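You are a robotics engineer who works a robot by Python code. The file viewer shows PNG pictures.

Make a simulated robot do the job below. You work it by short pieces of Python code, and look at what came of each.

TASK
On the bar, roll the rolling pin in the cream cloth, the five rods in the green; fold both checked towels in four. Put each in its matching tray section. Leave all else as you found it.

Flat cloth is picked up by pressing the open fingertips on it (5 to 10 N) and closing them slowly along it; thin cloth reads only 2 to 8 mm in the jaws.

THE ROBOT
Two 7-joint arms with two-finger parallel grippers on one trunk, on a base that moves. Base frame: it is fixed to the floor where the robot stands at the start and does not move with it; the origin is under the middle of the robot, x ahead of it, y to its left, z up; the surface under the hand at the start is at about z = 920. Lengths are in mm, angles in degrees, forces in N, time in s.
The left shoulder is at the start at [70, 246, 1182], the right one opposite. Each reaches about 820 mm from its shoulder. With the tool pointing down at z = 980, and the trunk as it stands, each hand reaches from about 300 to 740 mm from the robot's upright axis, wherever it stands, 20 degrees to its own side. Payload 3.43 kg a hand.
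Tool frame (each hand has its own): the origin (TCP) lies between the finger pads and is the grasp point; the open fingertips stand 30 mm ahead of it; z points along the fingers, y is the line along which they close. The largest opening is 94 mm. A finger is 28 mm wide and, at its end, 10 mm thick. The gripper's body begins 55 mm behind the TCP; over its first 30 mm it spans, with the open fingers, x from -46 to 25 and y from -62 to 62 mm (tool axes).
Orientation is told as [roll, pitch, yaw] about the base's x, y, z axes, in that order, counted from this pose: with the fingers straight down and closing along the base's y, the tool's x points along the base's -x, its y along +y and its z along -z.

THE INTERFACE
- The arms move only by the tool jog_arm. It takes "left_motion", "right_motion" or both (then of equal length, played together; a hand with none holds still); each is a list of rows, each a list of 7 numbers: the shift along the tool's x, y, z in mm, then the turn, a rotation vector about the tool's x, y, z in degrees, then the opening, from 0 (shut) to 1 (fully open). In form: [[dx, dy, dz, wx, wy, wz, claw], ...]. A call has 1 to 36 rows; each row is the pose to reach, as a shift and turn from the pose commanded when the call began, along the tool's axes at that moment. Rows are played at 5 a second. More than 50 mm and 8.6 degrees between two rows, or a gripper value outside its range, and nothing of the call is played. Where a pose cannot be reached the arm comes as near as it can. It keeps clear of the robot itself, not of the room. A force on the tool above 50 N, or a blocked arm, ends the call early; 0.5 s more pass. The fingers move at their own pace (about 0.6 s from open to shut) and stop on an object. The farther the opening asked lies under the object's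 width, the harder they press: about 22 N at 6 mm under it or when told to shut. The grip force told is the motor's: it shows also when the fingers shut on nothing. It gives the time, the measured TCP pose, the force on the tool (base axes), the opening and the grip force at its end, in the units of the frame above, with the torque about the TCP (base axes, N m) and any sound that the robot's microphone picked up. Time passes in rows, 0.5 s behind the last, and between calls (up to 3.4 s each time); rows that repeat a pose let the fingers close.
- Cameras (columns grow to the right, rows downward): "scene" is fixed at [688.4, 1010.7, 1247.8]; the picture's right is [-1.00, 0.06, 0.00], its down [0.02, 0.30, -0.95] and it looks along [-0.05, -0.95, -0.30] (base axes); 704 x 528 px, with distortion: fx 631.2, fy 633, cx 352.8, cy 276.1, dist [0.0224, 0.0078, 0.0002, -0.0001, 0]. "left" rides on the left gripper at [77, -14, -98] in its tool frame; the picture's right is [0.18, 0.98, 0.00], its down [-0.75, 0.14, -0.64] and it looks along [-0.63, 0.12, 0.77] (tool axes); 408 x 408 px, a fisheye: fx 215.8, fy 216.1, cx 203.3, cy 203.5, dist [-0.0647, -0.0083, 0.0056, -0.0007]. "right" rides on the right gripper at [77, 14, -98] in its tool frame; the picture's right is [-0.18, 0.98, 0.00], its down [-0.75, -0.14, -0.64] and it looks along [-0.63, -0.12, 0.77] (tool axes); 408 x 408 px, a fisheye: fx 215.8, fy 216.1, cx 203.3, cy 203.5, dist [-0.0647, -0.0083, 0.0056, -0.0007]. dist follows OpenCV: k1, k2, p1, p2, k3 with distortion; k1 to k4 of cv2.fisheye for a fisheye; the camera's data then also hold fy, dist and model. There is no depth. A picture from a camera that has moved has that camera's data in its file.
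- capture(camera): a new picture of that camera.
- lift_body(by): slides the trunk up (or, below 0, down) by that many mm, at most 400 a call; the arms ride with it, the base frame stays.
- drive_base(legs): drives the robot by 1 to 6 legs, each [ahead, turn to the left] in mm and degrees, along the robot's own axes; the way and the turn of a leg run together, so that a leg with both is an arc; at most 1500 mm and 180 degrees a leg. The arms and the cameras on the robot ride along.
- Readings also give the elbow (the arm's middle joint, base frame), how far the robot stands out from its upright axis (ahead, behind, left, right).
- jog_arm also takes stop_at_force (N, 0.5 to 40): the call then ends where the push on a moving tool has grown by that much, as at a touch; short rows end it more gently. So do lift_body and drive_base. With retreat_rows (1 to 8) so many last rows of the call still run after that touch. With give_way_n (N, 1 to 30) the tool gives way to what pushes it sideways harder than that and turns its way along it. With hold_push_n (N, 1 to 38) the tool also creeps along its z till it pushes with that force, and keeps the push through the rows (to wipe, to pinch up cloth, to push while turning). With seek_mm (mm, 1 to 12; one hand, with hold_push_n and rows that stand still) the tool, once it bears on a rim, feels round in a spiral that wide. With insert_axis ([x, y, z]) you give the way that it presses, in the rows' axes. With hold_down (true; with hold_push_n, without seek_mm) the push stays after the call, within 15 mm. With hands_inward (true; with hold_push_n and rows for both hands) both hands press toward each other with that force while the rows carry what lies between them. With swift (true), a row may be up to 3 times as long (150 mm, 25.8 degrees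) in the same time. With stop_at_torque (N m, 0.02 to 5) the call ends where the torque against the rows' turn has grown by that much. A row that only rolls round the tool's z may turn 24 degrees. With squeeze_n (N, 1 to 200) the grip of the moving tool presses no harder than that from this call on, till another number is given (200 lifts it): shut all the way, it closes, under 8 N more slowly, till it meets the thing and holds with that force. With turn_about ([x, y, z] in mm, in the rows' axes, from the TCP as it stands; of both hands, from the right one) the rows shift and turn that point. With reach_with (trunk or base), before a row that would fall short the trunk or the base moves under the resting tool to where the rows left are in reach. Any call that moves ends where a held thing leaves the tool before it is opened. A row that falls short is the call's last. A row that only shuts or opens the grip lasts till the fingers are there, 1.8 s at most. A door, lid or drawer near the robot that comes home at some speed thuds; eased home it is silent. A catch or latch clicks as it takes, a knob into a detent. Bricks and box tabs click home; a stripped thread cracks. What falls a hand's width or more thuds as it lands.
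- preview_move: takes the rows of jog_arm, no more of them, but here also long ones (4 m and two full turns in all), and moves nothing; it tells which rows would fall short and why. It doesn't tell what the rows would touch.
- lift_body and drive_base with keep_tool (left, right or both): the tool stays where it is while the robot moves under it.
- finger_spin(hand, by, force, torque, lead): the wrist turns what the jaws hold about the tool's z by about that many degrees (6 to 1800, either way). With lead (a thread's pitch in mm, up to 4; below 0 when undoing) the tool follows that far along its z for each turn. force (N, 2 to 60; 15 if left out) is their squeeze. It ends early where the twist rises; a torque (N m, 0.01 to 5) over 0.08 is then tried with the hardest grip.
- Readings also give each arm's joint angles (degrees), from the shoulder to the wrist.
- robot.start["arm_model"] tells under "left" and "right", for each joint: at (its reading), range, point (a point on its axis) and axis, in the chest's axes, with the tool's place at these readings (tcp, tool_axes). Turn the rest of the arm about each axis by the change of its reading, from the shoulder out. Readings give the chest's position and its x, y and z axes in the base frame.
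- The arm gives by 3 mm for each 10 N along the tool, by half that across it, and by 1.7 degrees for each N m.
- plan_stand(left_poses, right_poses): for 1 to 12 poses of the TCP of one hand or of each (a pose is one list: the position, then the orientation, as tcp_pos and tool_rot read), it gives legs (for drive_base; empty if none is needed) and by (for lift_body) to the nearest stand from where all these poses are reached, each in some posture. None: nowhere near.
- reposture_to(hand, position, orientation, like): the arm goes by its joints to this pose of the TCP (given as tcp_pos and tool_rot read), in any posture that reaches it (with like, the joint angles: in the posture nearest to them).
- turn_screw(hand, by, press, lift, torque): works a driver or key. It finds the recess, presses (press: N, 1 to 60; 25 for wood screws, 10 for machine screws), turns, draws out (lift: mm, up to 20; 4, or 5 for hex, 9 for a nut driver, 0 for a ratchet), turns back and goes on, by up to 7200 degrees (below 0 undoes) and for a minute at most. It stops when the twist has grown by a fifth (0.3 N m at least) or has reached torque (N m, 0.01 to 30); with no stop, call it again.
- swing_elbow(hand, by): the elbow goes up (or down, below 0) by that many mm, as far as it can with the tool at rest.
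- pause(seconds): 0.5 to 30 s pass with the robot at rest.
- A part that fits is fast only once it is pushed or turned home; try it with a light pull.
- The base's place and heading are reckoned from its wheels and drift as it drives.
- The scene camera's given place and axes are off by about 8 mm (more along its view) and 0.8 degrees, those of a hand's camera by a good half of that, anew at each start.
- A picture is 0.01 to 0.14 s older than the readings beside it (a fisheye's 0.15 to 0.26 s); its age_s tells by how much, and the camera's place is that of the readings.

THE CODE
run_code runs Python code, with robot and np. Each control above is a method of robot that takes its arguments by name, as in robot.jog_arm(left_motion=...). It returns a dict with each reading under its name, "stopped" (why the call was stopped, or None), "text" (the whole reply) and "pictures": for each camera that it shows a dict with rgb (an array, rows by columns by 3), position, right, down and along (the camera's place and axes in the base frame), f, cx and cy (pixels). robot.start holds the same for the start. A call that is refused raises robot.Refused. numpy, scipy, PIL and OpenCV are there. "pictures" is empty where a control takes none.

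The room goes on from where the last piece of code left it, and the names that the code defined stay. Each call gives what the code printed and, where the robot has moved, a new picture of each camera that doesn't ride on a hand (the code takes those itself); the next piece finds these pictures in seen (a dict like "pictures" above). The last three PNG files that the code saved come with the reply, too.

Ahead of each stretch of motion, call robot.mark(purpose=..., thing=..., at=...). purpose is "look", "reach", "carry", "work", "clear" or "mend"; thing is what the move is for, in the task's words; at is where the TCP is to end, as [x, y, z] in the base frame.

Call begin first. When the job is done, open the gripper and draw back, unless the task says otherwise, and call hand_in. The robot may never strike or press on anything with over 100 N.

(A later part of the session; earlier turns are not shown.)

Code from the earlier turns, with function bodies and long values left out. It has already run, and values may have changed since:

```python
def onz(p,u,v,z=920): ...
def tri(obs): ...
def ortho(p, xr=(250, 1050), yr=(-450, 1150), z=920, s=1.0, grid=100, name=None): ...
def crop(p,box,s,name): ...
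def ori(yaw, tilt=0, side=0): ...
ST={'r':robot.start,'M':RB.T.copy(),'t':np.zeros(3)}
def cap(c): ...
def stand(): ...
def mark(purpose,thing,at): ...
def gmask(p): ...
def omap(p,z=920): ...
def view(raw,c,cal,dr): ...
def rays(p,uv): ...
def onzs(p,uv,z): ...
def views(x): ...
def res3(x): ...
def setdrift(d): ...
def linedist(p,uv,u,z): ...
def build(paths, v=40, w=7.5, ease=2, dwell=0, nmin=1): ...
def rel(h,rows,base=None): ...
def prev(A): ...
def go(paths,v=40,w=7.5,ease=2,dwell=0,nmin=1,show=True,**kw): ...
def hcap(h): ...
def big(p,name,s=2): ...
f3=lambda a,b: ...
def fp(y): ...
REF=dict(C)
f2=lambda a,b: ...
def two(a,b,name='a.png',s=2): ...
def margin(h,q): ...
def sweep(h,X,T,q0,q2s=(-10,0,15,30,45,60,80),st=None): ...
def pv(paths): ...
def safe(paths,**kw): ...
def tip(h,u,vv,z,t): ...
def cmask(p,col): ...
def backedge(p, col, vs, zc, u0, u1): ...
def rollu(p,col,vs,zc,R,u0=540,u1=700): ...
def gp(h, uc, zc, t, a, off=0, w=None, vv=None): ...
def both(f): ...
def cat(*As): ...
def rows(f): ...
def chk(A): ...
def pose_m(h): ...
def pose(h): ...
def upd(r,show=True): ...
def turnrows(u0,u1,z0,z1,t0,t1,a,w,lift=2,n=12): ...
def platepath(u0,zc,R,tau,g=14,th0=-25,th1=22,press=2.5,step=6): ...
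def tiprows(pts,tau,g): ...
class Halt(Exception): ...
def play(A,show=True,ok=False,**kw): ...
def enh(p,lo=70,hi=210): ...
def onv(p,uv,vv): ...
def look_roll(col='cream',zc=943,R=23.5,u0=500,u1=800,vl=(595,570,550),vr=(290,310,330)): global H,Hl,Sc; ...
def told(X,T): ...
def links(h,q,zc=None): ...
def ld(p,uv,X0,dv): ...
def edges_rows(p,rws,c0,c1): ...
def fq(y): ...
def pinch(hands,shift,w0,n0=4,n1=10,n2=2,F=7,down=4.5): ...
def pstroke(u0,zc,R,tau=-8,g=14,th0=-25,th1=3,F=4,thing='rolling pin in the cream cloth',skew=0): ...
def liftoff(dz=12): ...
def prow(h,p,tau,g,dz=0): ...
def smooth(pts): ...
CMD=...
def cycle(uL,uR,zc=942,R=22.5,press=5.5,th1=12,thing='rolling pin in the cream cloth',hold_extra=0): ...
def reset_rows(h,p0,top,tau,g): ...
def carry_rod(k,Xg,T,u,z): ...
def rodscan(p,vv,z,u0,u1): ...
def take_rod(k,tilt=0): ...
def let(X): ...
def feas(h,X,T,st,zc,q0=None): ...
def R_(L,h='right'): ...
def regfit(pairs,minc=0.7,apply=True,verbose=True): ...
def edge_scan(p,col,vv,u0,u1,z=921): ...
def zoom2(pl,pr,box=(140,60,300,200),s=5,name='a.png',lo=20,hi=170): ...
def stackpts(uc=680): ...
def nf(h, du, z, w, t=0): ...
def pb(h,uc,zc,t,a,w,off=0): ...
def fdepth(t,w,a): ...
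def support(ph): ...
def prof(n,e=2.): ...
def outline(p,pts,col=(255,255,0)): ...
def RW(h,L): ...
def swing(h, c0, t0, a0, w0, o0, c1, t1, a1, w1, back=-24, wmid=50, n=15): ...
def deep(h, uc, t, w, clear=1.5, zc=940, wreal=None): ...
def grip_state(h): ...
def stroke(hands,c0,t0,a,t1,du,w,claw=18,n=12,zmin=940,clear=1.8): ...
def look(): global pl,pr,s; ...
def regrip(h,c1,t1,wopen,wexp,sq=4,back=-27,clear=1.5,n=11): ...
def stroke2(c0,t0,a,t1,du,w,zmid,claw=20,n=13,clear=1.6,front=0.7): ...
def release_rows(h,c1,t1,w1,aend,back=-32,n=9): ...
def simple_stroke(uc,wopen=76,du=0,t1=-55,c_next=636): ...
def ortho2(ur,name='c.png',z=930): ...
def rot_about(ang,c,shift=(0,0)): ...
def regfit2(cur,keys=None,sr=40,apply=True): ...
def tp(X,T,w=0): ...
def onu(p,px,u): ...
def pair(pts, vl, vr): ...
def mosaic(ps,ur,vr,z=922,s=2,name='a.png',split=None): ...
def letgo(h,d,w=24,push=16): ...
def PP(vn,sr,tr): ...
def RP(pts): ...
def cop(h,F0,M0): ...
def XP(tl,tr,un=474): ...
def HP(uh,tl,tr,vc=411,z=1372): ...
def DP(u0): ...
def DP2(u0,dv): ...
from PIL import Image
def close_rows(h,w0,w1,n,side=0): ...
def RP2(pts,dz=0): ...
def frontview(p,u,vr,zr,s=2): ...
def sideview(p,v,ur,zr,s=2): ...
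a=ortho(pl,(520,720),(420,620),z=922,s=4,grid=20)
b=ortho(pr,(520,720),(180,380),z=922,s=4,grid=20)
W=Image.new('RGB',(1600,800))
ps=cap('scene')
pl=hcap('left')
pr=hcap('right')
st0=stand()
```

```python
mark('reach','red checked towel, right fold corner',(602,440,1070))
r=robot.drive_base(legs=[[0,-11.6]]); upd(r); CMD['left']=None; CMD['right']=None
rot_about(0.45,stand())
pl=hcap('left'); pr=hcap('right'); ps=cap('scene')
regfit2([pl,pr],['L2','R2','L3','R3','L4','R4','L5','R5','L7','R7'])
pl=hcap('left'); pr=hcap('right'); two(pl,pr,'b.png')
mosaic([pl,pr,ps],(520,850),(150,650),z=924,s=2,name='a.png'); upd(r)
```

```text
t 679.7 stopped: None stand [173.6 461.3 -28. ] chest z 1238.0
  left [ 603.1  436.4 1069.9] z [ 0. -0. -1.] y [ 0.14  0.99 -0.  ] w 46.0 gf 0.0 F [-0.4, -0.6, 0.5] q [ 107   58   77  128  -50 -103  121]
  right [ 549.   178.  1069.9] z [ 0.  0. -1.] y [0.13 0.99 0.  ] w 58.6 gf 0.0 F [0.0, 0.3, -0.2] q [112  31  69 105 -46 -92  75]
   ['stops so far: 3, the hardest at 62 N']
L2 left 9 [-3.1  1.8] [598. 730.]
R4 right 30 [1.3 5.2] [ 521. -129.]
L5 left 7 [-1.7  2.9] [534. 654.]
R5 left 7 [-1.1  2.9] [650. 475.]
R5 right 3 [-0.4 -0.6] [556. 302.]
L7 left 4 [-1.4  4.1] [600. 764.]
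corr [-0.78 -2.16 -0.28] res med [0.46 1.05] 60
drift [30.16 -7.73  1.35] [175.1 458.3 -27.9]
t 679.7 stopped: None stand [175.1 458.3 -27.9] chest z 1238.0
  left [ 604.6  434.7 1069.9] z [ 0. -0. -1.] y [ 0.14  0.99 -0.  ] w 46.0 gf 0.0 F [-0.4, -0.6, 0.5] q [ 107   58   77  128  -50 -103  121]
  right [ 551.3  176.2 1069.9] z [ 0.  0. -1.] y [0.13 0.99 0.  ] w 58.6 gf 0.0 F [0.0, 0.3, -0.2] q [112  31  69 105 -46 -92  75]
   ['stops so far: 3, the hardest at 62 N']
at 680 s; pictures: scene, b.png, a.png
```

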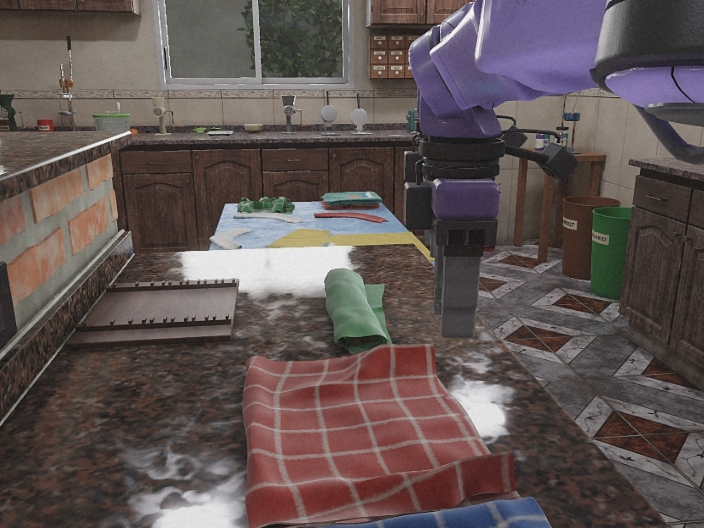

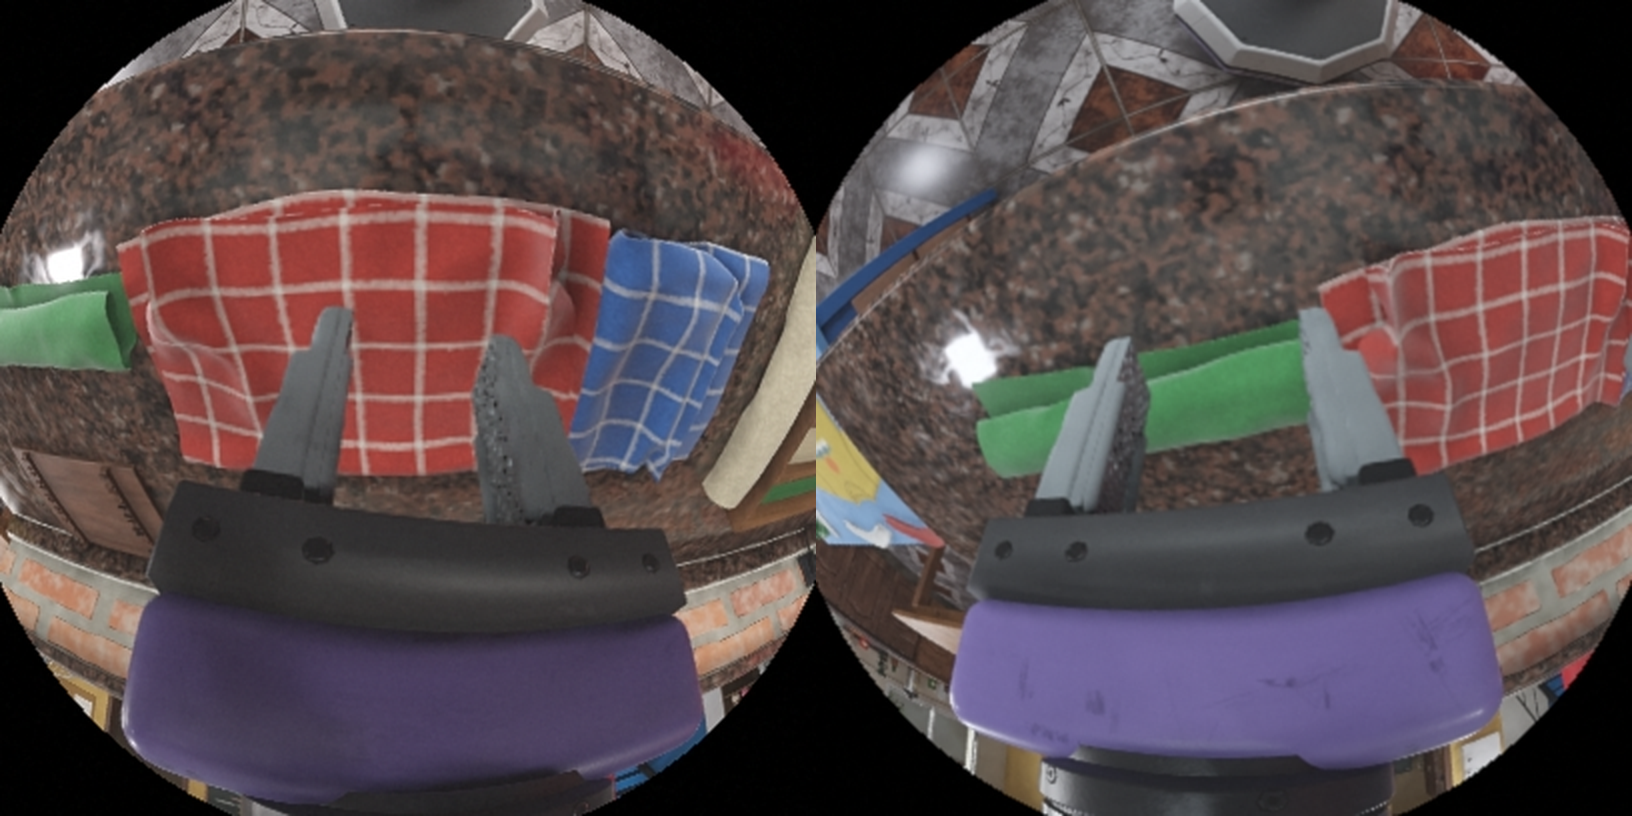

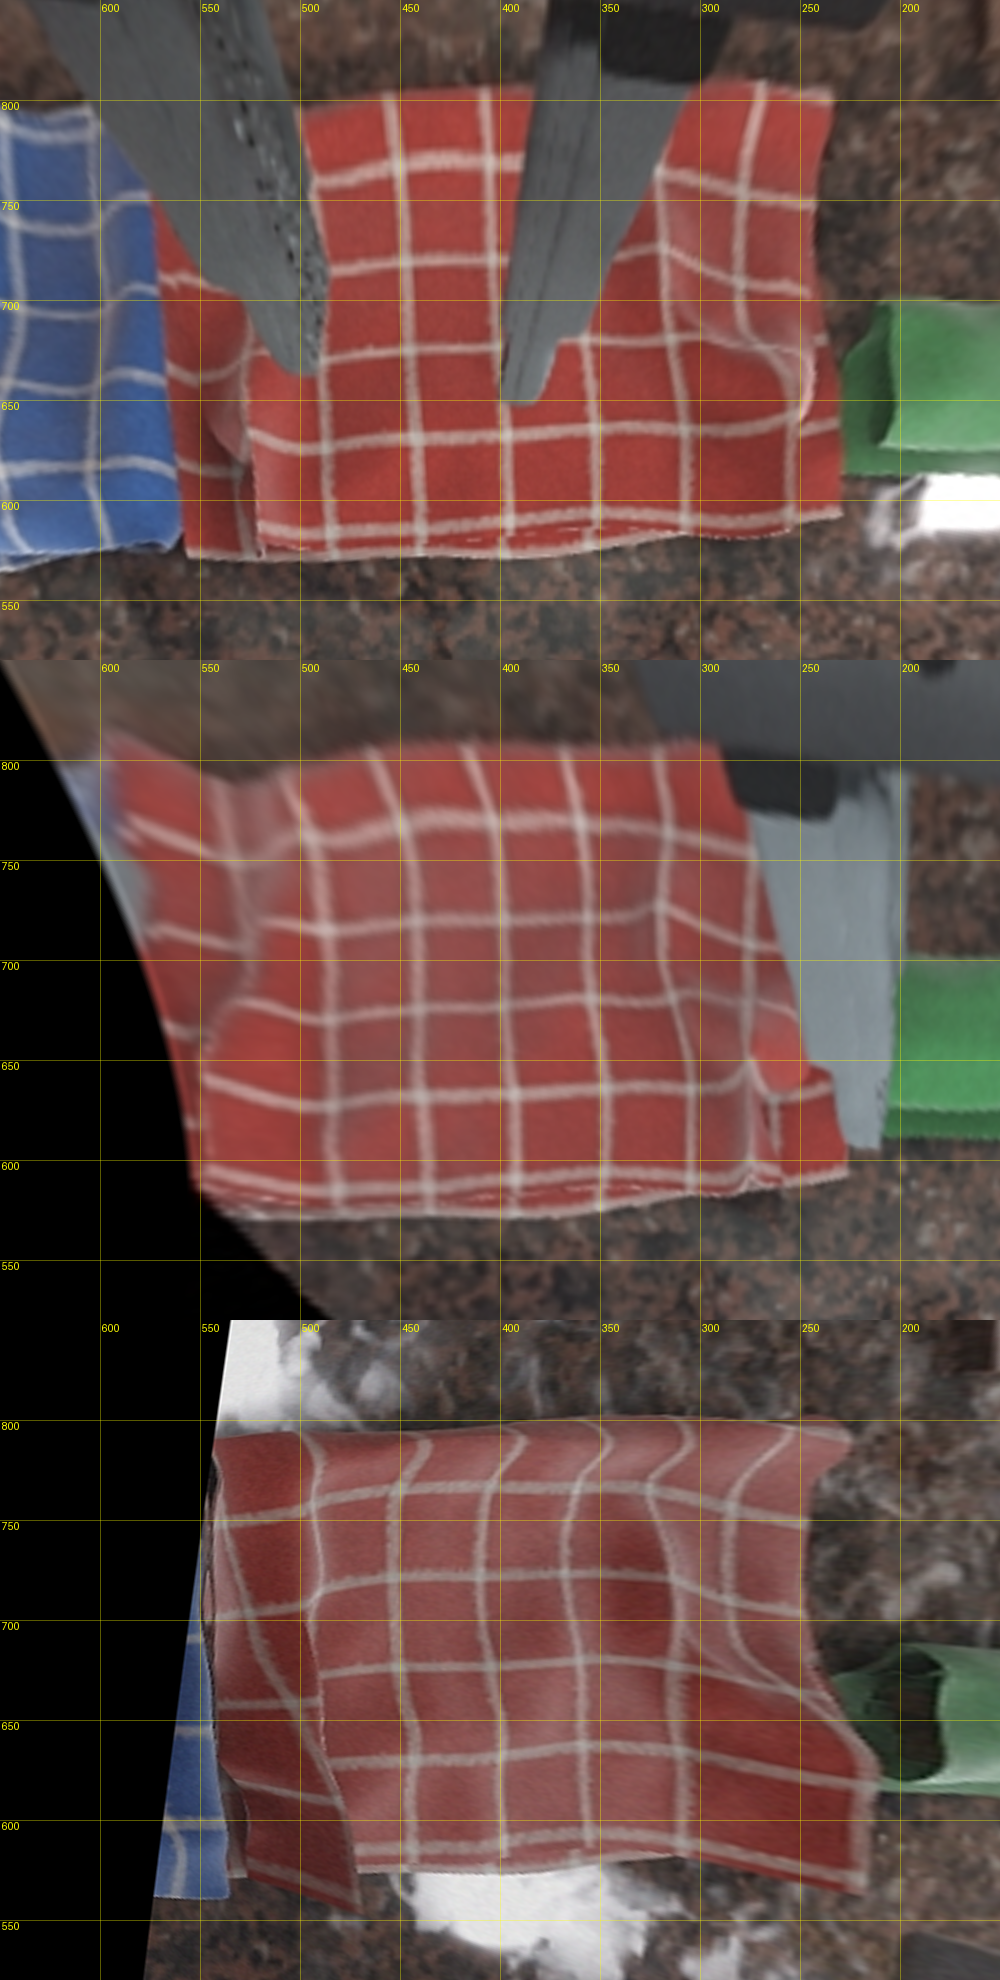

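```python
mark('reach','red checked towel, right fold corner',(781,274,985))
r=safe({'left':[tp((740,320,1010),ori(0),44),tp((781,275,955),ori(0),44)],
        'right':[tp((590,170,1030),ori(-4,-3,22),56),tp((620,170,1005),ori(0,-8,42),56)]},v=35)
ps=cap('scene'); pl=hcap('left'); pr=hcap('right'); two(pl,pr,'b.png')
a=ortho(pl,(700,860),(200,360),z=930,s=5,grid=20); a.save('a.png')
```

```text
t 682.3 stopped: None stand [175.1 458.3 -27.9] chest z 1238.3
  left [780.4 273.9 985.4] z [ 0.  0. -1.] y [0. 1. 0.] w 43.0 gf 0.1 F [-1.2, -0.6, 1.3] q [ 90  19  78  60 -56 -96  98]
  right [ 616.5  149.6 1026.8] z [ 0.1   0.67 -0.74] y [-0.09  0.74  0.66] w 55.6 gf 0.0 F [-0.2, 1.4, 1.1] q [ 84  38  87  81 -30 -80  25]
   ['stops so far: 3, the hardest at 62 N']
at 682 s; pictures: scene, b.png, a.png
```

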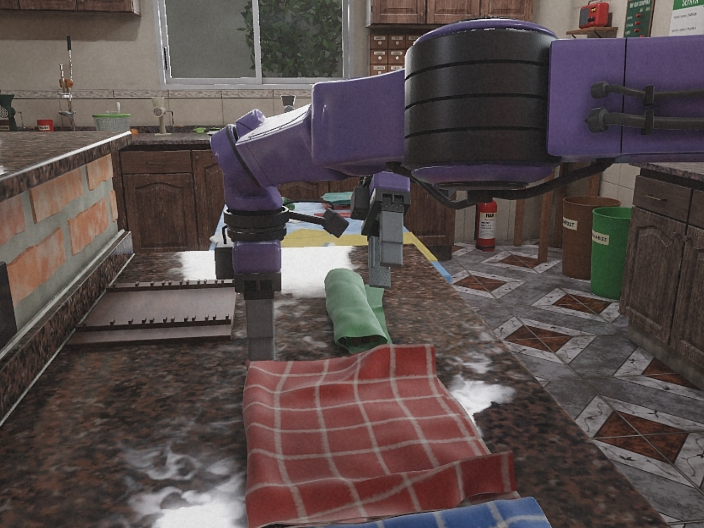

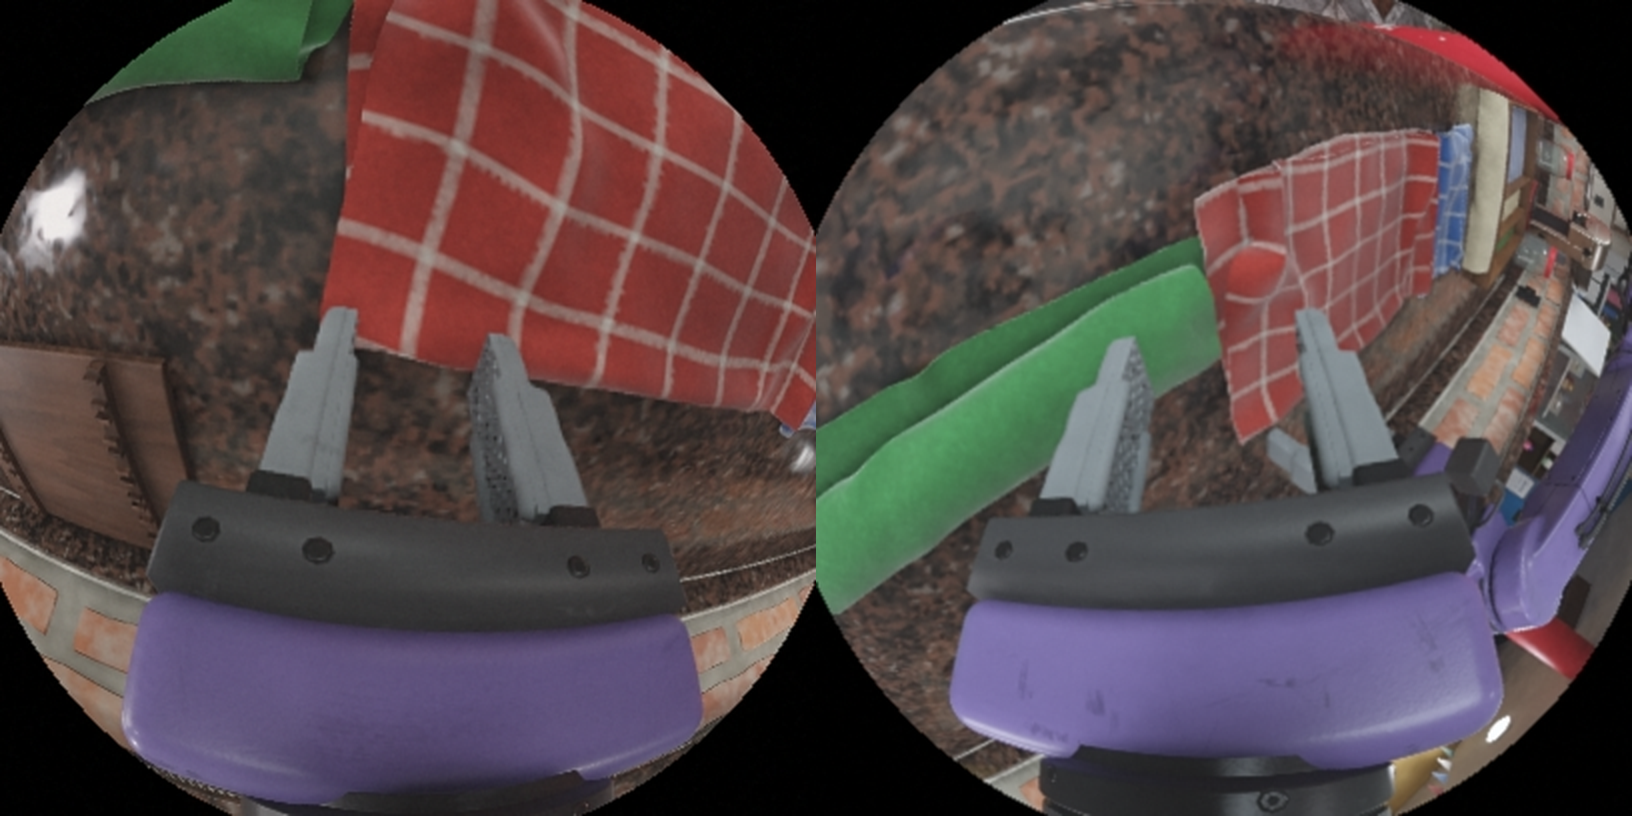

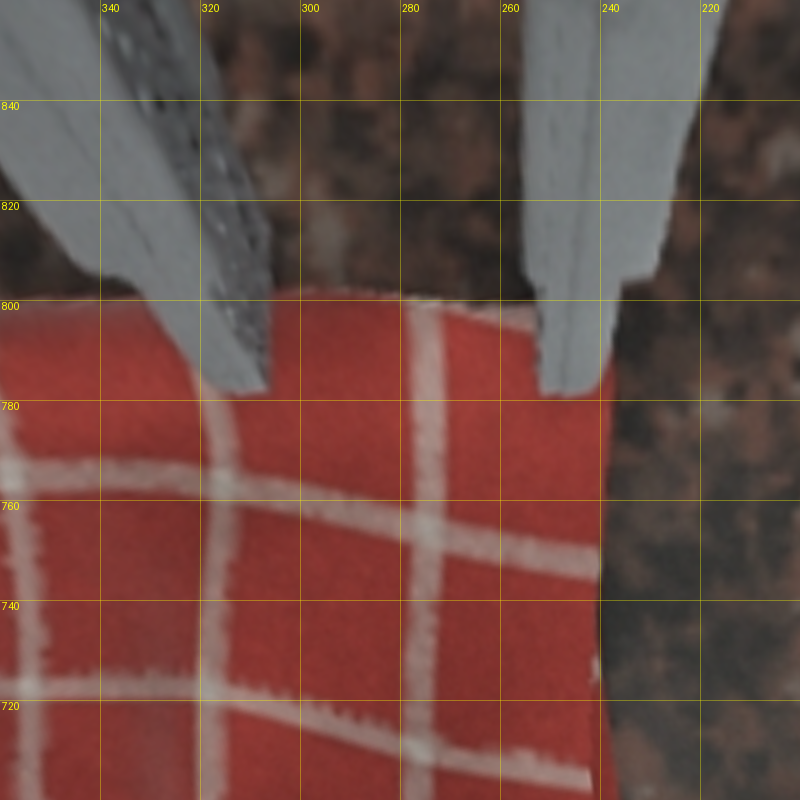

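```python
mark('work','red checked towel, right fold corner',(785,290,952))
r=safe({'left':[tp((785,269,938),ori(0),44),tp((785,269,927),ori(0),44)]},v=7,ease=1,show=False)
F0={'left':np.array(ST['r']['left_ft_force'])}; M0={'left':np.array(ST['r']['left_ft_torque'])}
X,T=pose('left'); print(X,np.degrees(np.arcsin(T[2,1])))
r=play({'left':[(X+[0,0,-5.5],ori(0),44/94)]*4},hold_push_n=7,show=False)
cop('left',F0['left'],M0['left'])
```

```text
['stops so far: 3, the hardest at 62 N']
[785.41 269.14 956.6 ] -0.29999268914481025
   ['stops so far: 3, the hardest at 62 N']
left F [-0.2 -0.1  5.1] cop v,u [-9.9 12.4] [785.07 268.55 952.3 ] 42.8 -0.0
at 685 s; pictures: scene
```

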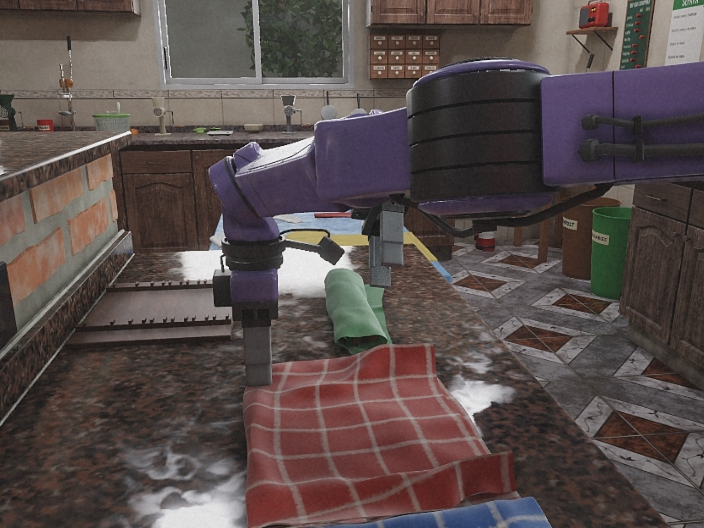

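```python
X,T=pose('left'); n=11
rw=[(X+[0,20*k/n,0],T,43*(1-k/n)/94) for k in range(1,n+1)]; rw+=[rw[-1]]*2
r=play({'left':rw},hold_push_n=8,ok=True)
cop('left',F0['left'],M0['left'])
ps=cap('scene'); pl=hcap('left'); pr=hcap('right'); two(pl,pr,'b.png')
```

```text
t 687.8 stopped: None stand [175.1 458.3 -27.9] chest z 1236.8
  left [784.8 287.7 953.8] z [ 0.01 -0.   -1.  ] y [0.01 1.   0.  ] w 8.0 gf 17.2 F [0.0, -2.3, 8.8] q [ 87  20  78  61 -59 -92  95]
  right [ 615.5  149.3 1027.2] z [ 0.11  0.67 -0.74] y [-0.09  0.75  0.66] w 55.6 gf 0.1 F [0.0, 1.0, 0.5] q [ 84  38  87  81 -29 -80  25]
   ['stops so far: 3, the hardest at 62 N']
left F [ 0.3 -1.4  7.8] cop v,u [6.2 9.1] [784.8 287.7 953.8] 8.0 0.0
at 688 s; pictures: scene, b.png
```

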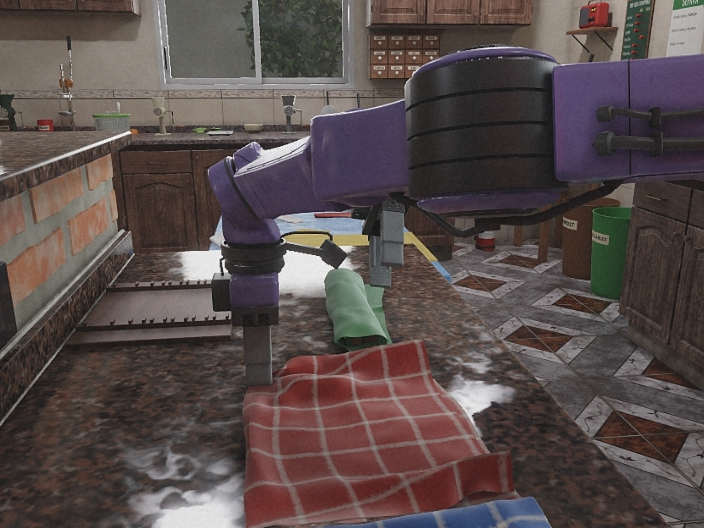

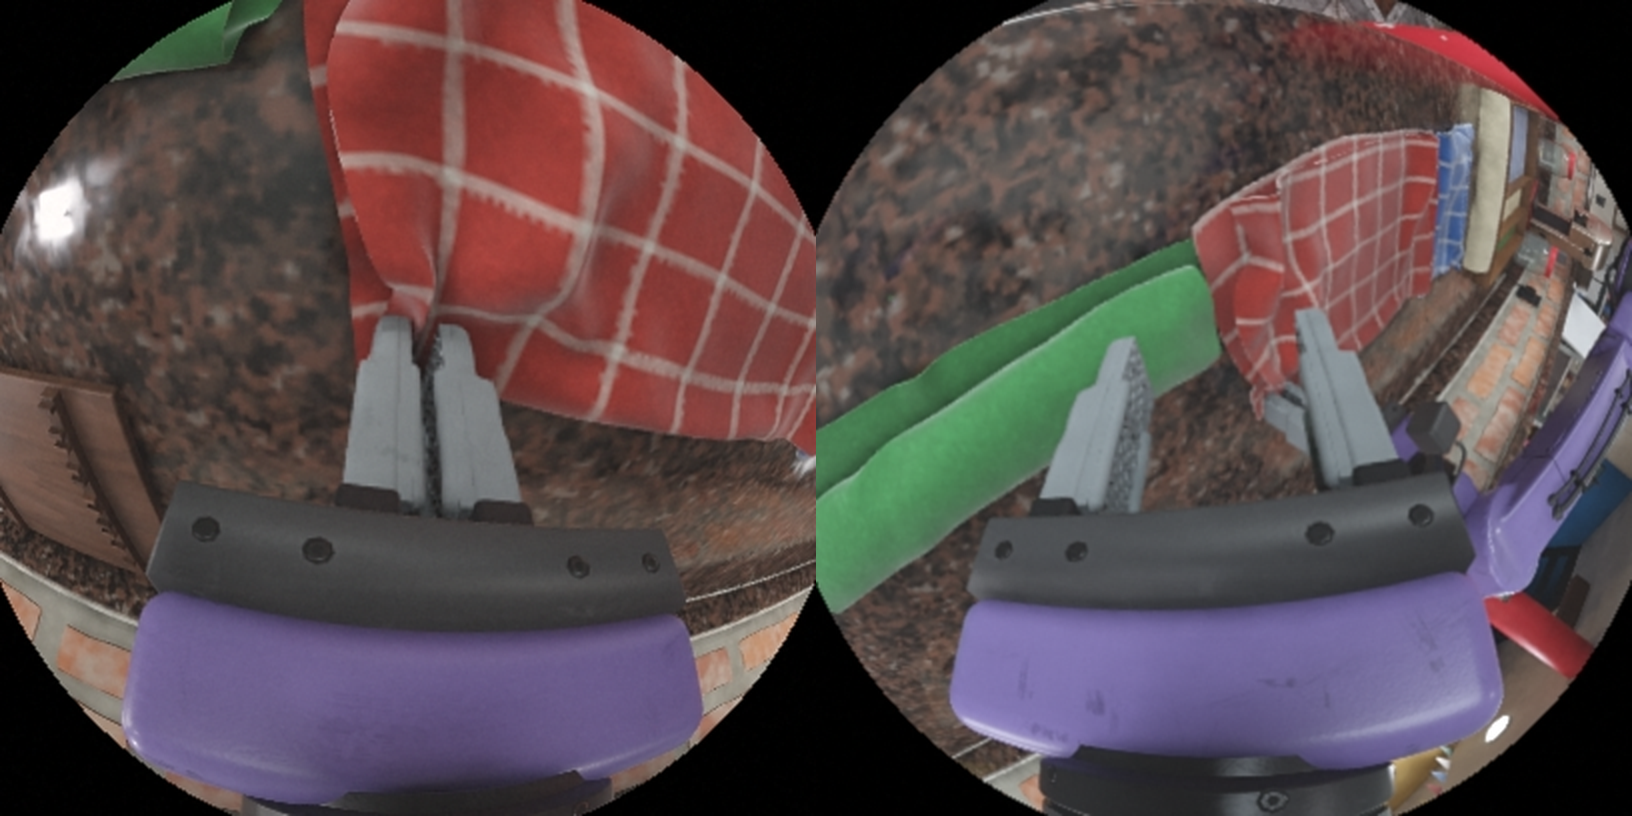

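```python
CMD['left']=None
mark('work','red checked towel, second fold',(770,285,1075))
r=safe({'left':[tp((783,287,950),ori(0),0),tp((770,285,1045),ori(0,-8),0)]},v=[10,18])
ps=cap('scene'); pl=hcap('left'); pr=hcap('right'); two(pl,pr,'b.png')
crop(ps,(220,230,460,430),5,'c.png')
```

```text
t 690.2 stopped: None stand [175.1 458.3 -27.9] chest z 1238.1
  left [ 767.2  286.4 1071. ] z [ 0.13  0.   -0.99] y [-0.  1.  0.] w 2.8 gf 5.9 F [-1.4, 0.2, -0.6] q [ 101   25   77   76  -55 -100  109]
  right [ 616.5  149.6 1026.9] z [ 0.1   0.67 -0.74] y [-0.09  0.75  0.66] w 55.6 gf 0.0 F [-0.6, 1.3, 1.0] q [ 84  38  87  81 -30 -80  25]
   ['stops so far: 3, the hardest at 62 N']
at 690 s; pictures: scene, b.png, c.png
```

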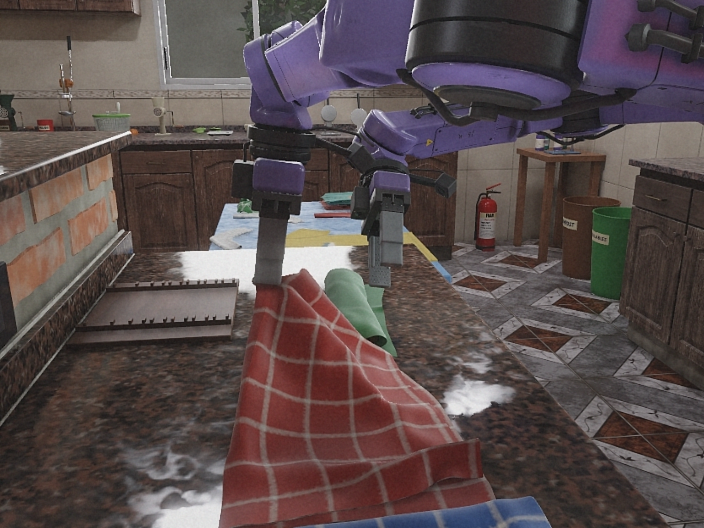

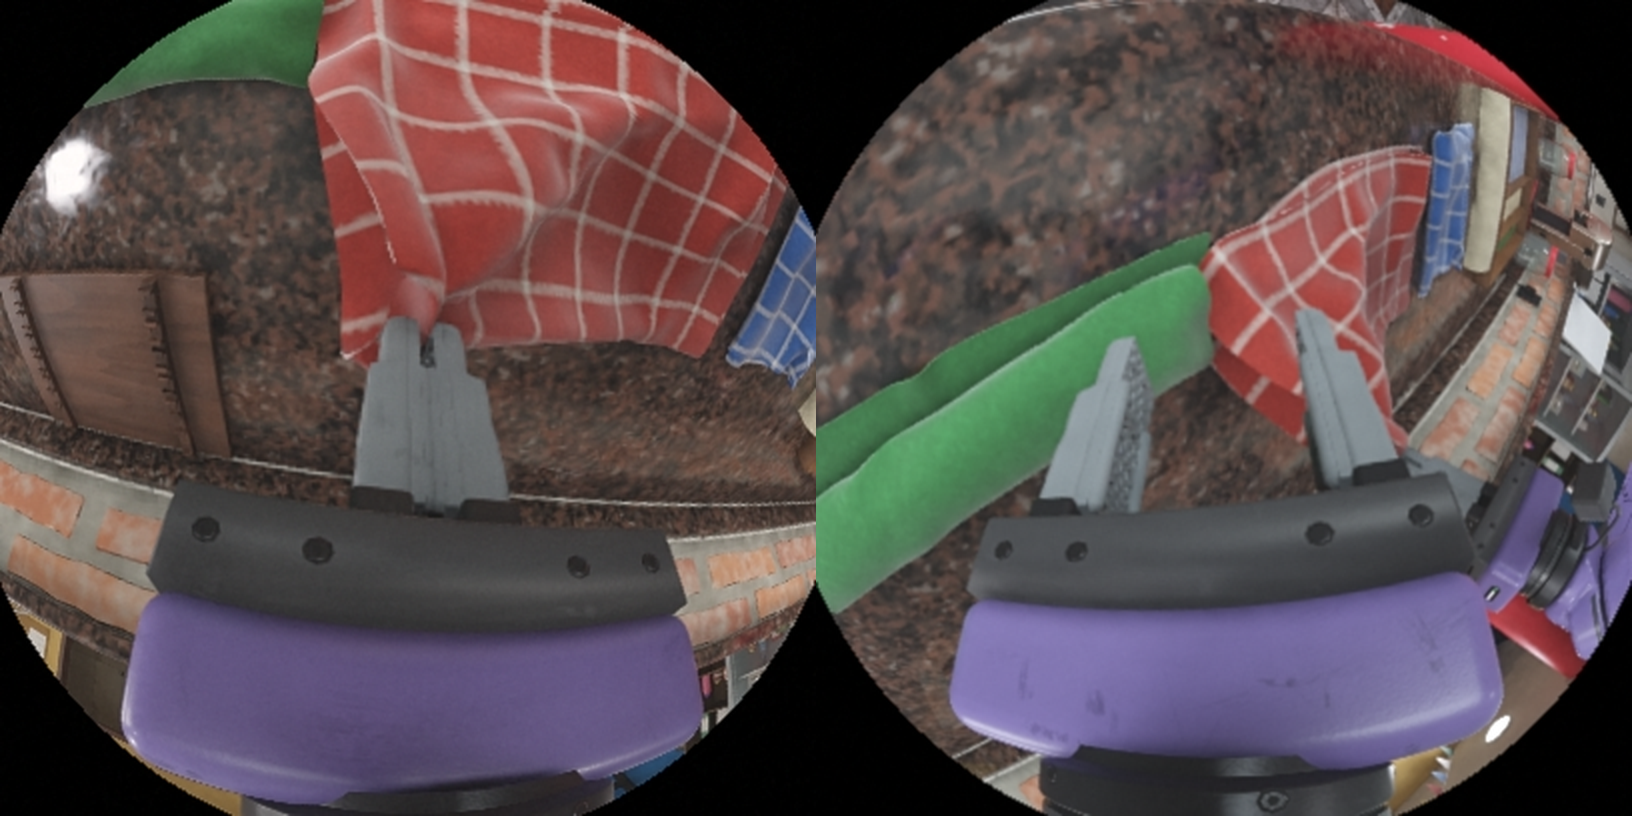

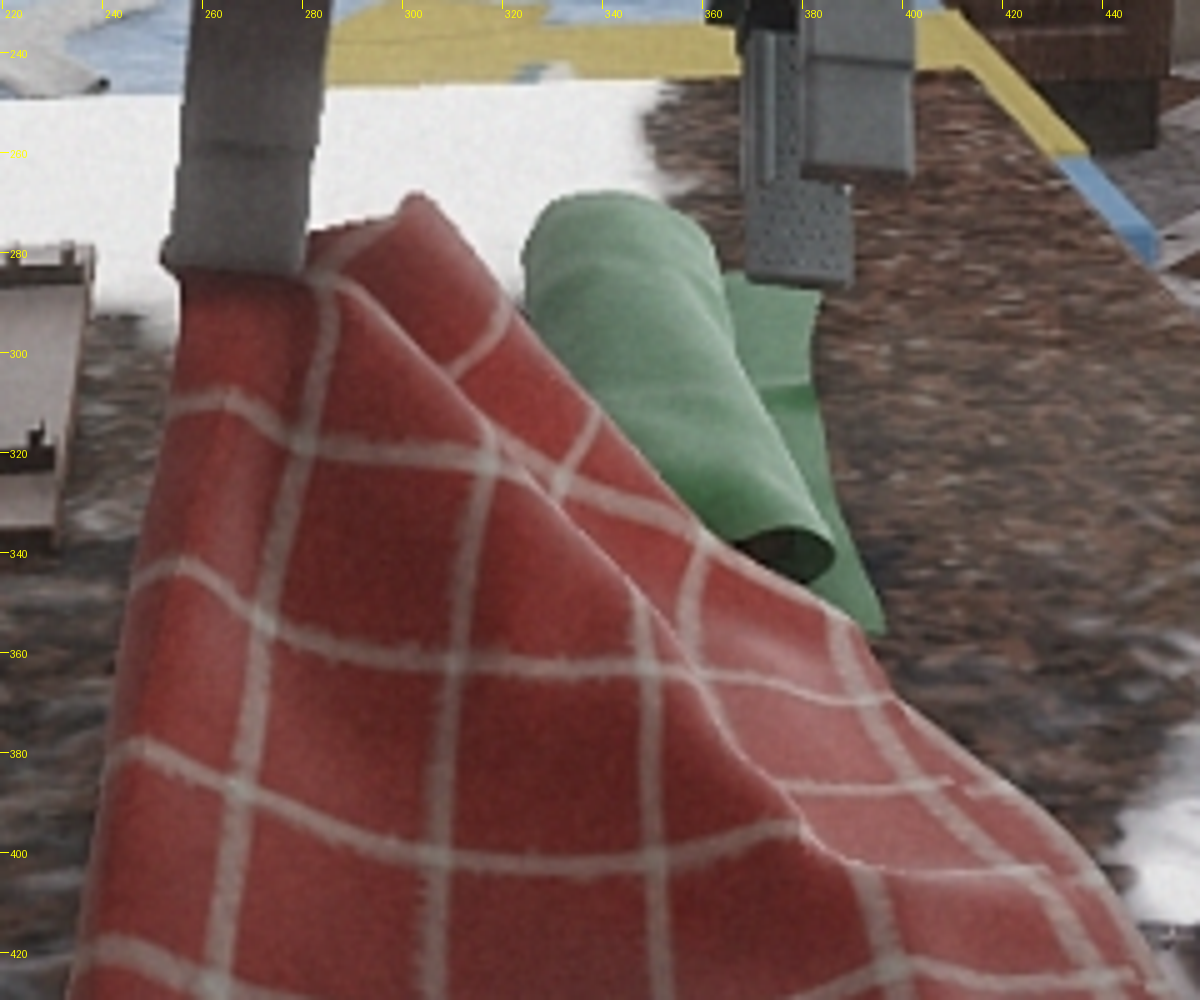

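```python
a=crop(pr,(180,70,320,240),6,'d.png'); b=crop(pl,(130,0,270,190),6,'d.png')
W=Image.new('RGB',(1680,1140)); W.paste(a,(0,0)); W.paste(b,(840,0)); W.save('d.png')
print(pr['position'],pl['position'])
```

```text
[ 523.73   93.05 1099.67] [ 675.58  267.45 1156.04]
at 690 s; pictures: d.png
```

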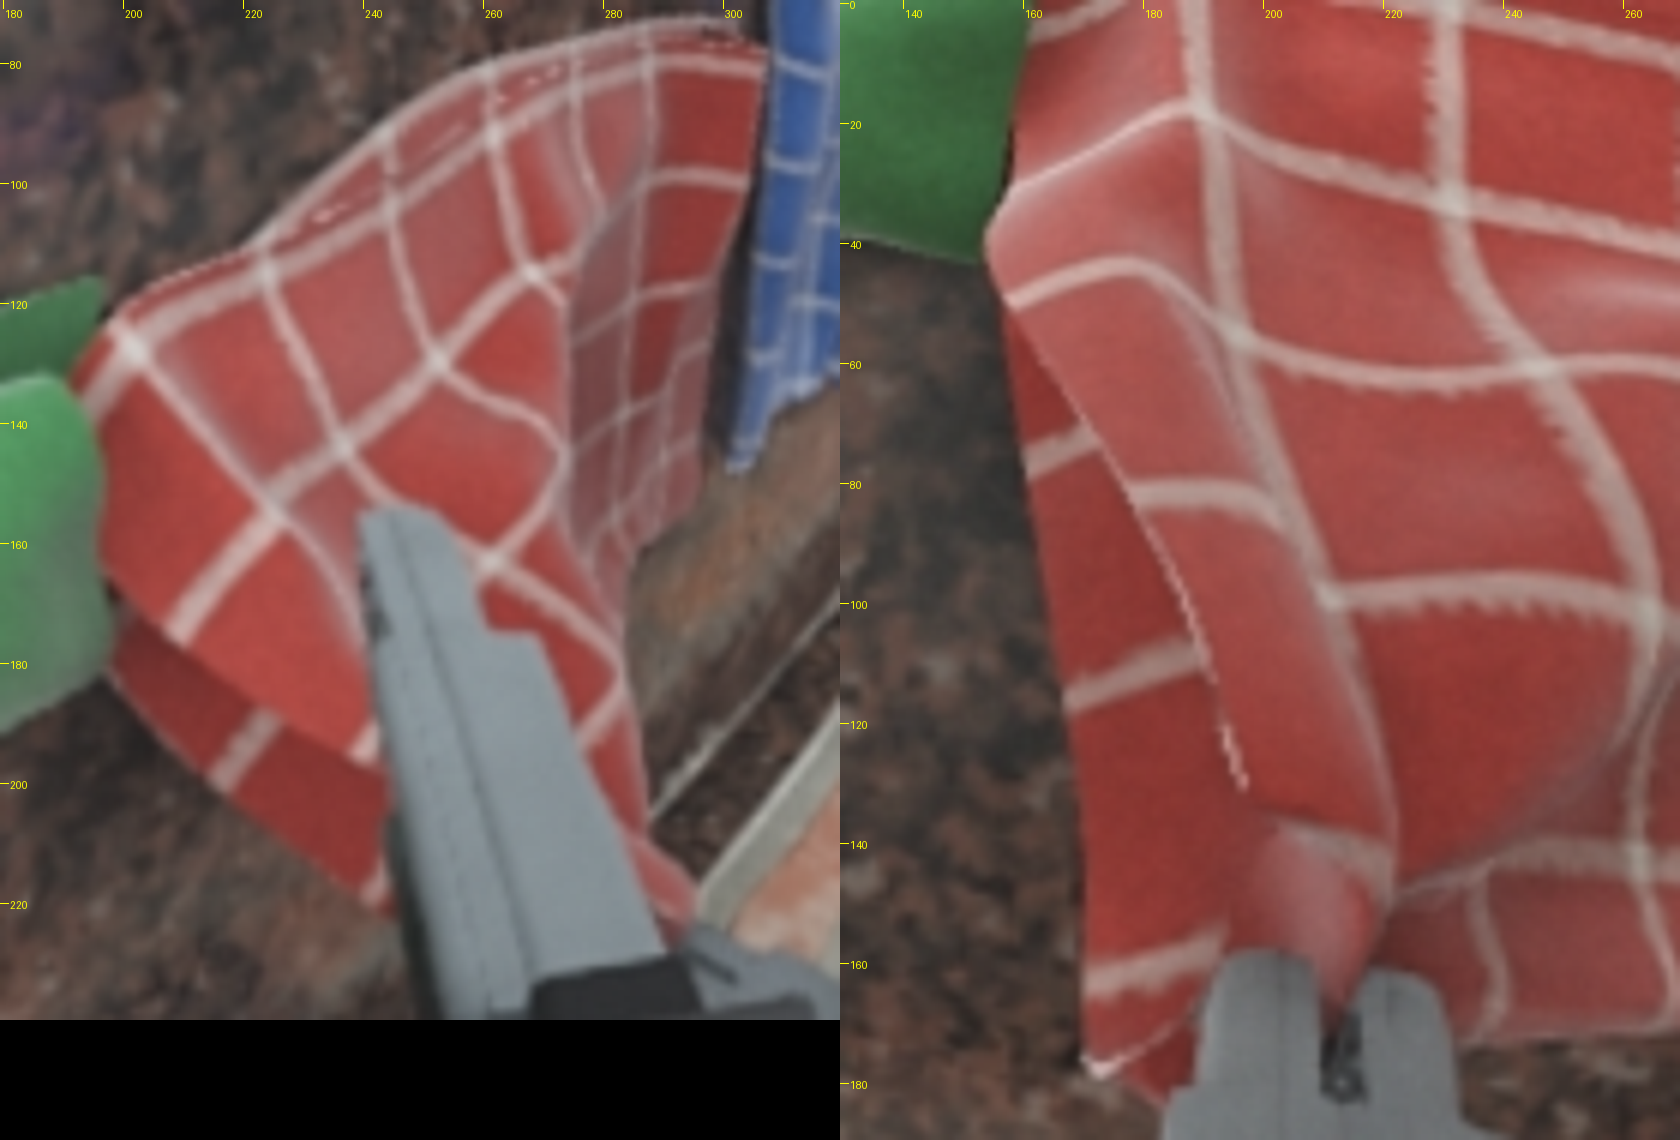

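```python
for n,o in {'topS2':[(pr,209,176),(pl,158,30)],'topS3':[(pr,240,195),(pl,158,50)],'topS2x':[(pr,225,154),(pl,190,18)],
 'lowA':[(pr,216,201),(pl,161,79)],'lowB':[(pr,241,220),(pl,161,79)],'lowB2':[(pr,241,220),(pl,167,116)],'top_b1':[(pr,201,126),(ps,387,354)],'top_b2':[(pr,224,114),(ps,395,368)]}.items():
    X,e=tri(o); print(n,np.round(X),e)
print(onz(pr,192,138,923),onz(pr,199,121,923),onz(pr,243,91,922),onz(pr,260,79,922))
```

```text
topS2 [680. 222. 951.] [array([ 0.2, -0.5]), array([-0.6,  0.4])]
topS3 [696. 234. 988.] [array([-0.1,  0.5]), array([ 0.6, -0.4])]
topS2x [663. 250. 951.] [array([-0.1,  0.1]), array([ 0.1, -0.1])]
lowA [733. 233. 947.] [array([-0.1,  0.4]), array([ 0.4, -0.3])]
lowB [726. 235. 993.] [array([ 1.6, -5.6]), array([-7.7,  5.2])]
lowB2 [759. 248. 981.] [array([-0. ,  0.3]), array([ 0.3, -0.2])]
top_b1 [629. 240. 924.] [array([-0.1, -1.3]), array([-1.2, -0.4])]
top_b2 [626. 280. 923.] [array([ 0. , -1.1]), array([-1.1, -0.4])]
[640.38 225.54 923.  ] [623.16 238.57 923.  ] [604.33 321.68 922.  ] [591.73 363.9  922.  ]
at 690 s; pictures: none, as the robot has not moved
```

```python
r=safe({'left':[tp((780,330,1100),ori(0,-30),0)]},v=14)
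ps=cap('scene'); pl=hcap('left'); pr=hcap('right'); two(pl,pr,'b.png')
a=crop(pr,(170,90,320,270),6,'d.png'); b=crop(pl,(130,0,280,180),6,'d.png')
W=Image.new('RGB',(1800,1080)); W.paste(a,(0,0)); W.paste(b,(900,0)); W.save('d.png')
```

```text
t 692.8 stopped: None stand [175.1 458.3 -27.9] chest z 1237.6
  left [ 764.1  329.3 1125.6] z [ 0.5   0.   -0.87] y [-0.  1.  0.] w 2.8 gf 6.0 F [-2.9, 0.8, -0.5] q [ 112   35   72   99  -72 -100  123]
  right [ 616.4  149.4 1026.8] z [ 0.1   0.67 -0.74] y [-0.09  0.75  0.66] w 55.6 gf 0.0 F [-0.5, 1.2, 0.9] q [ 84  38  87  81 -30 -80  25]
   ['stops so far: 3, the hardest at 62 N']
at 693 s; pictures: scene, b.png, d.png
```

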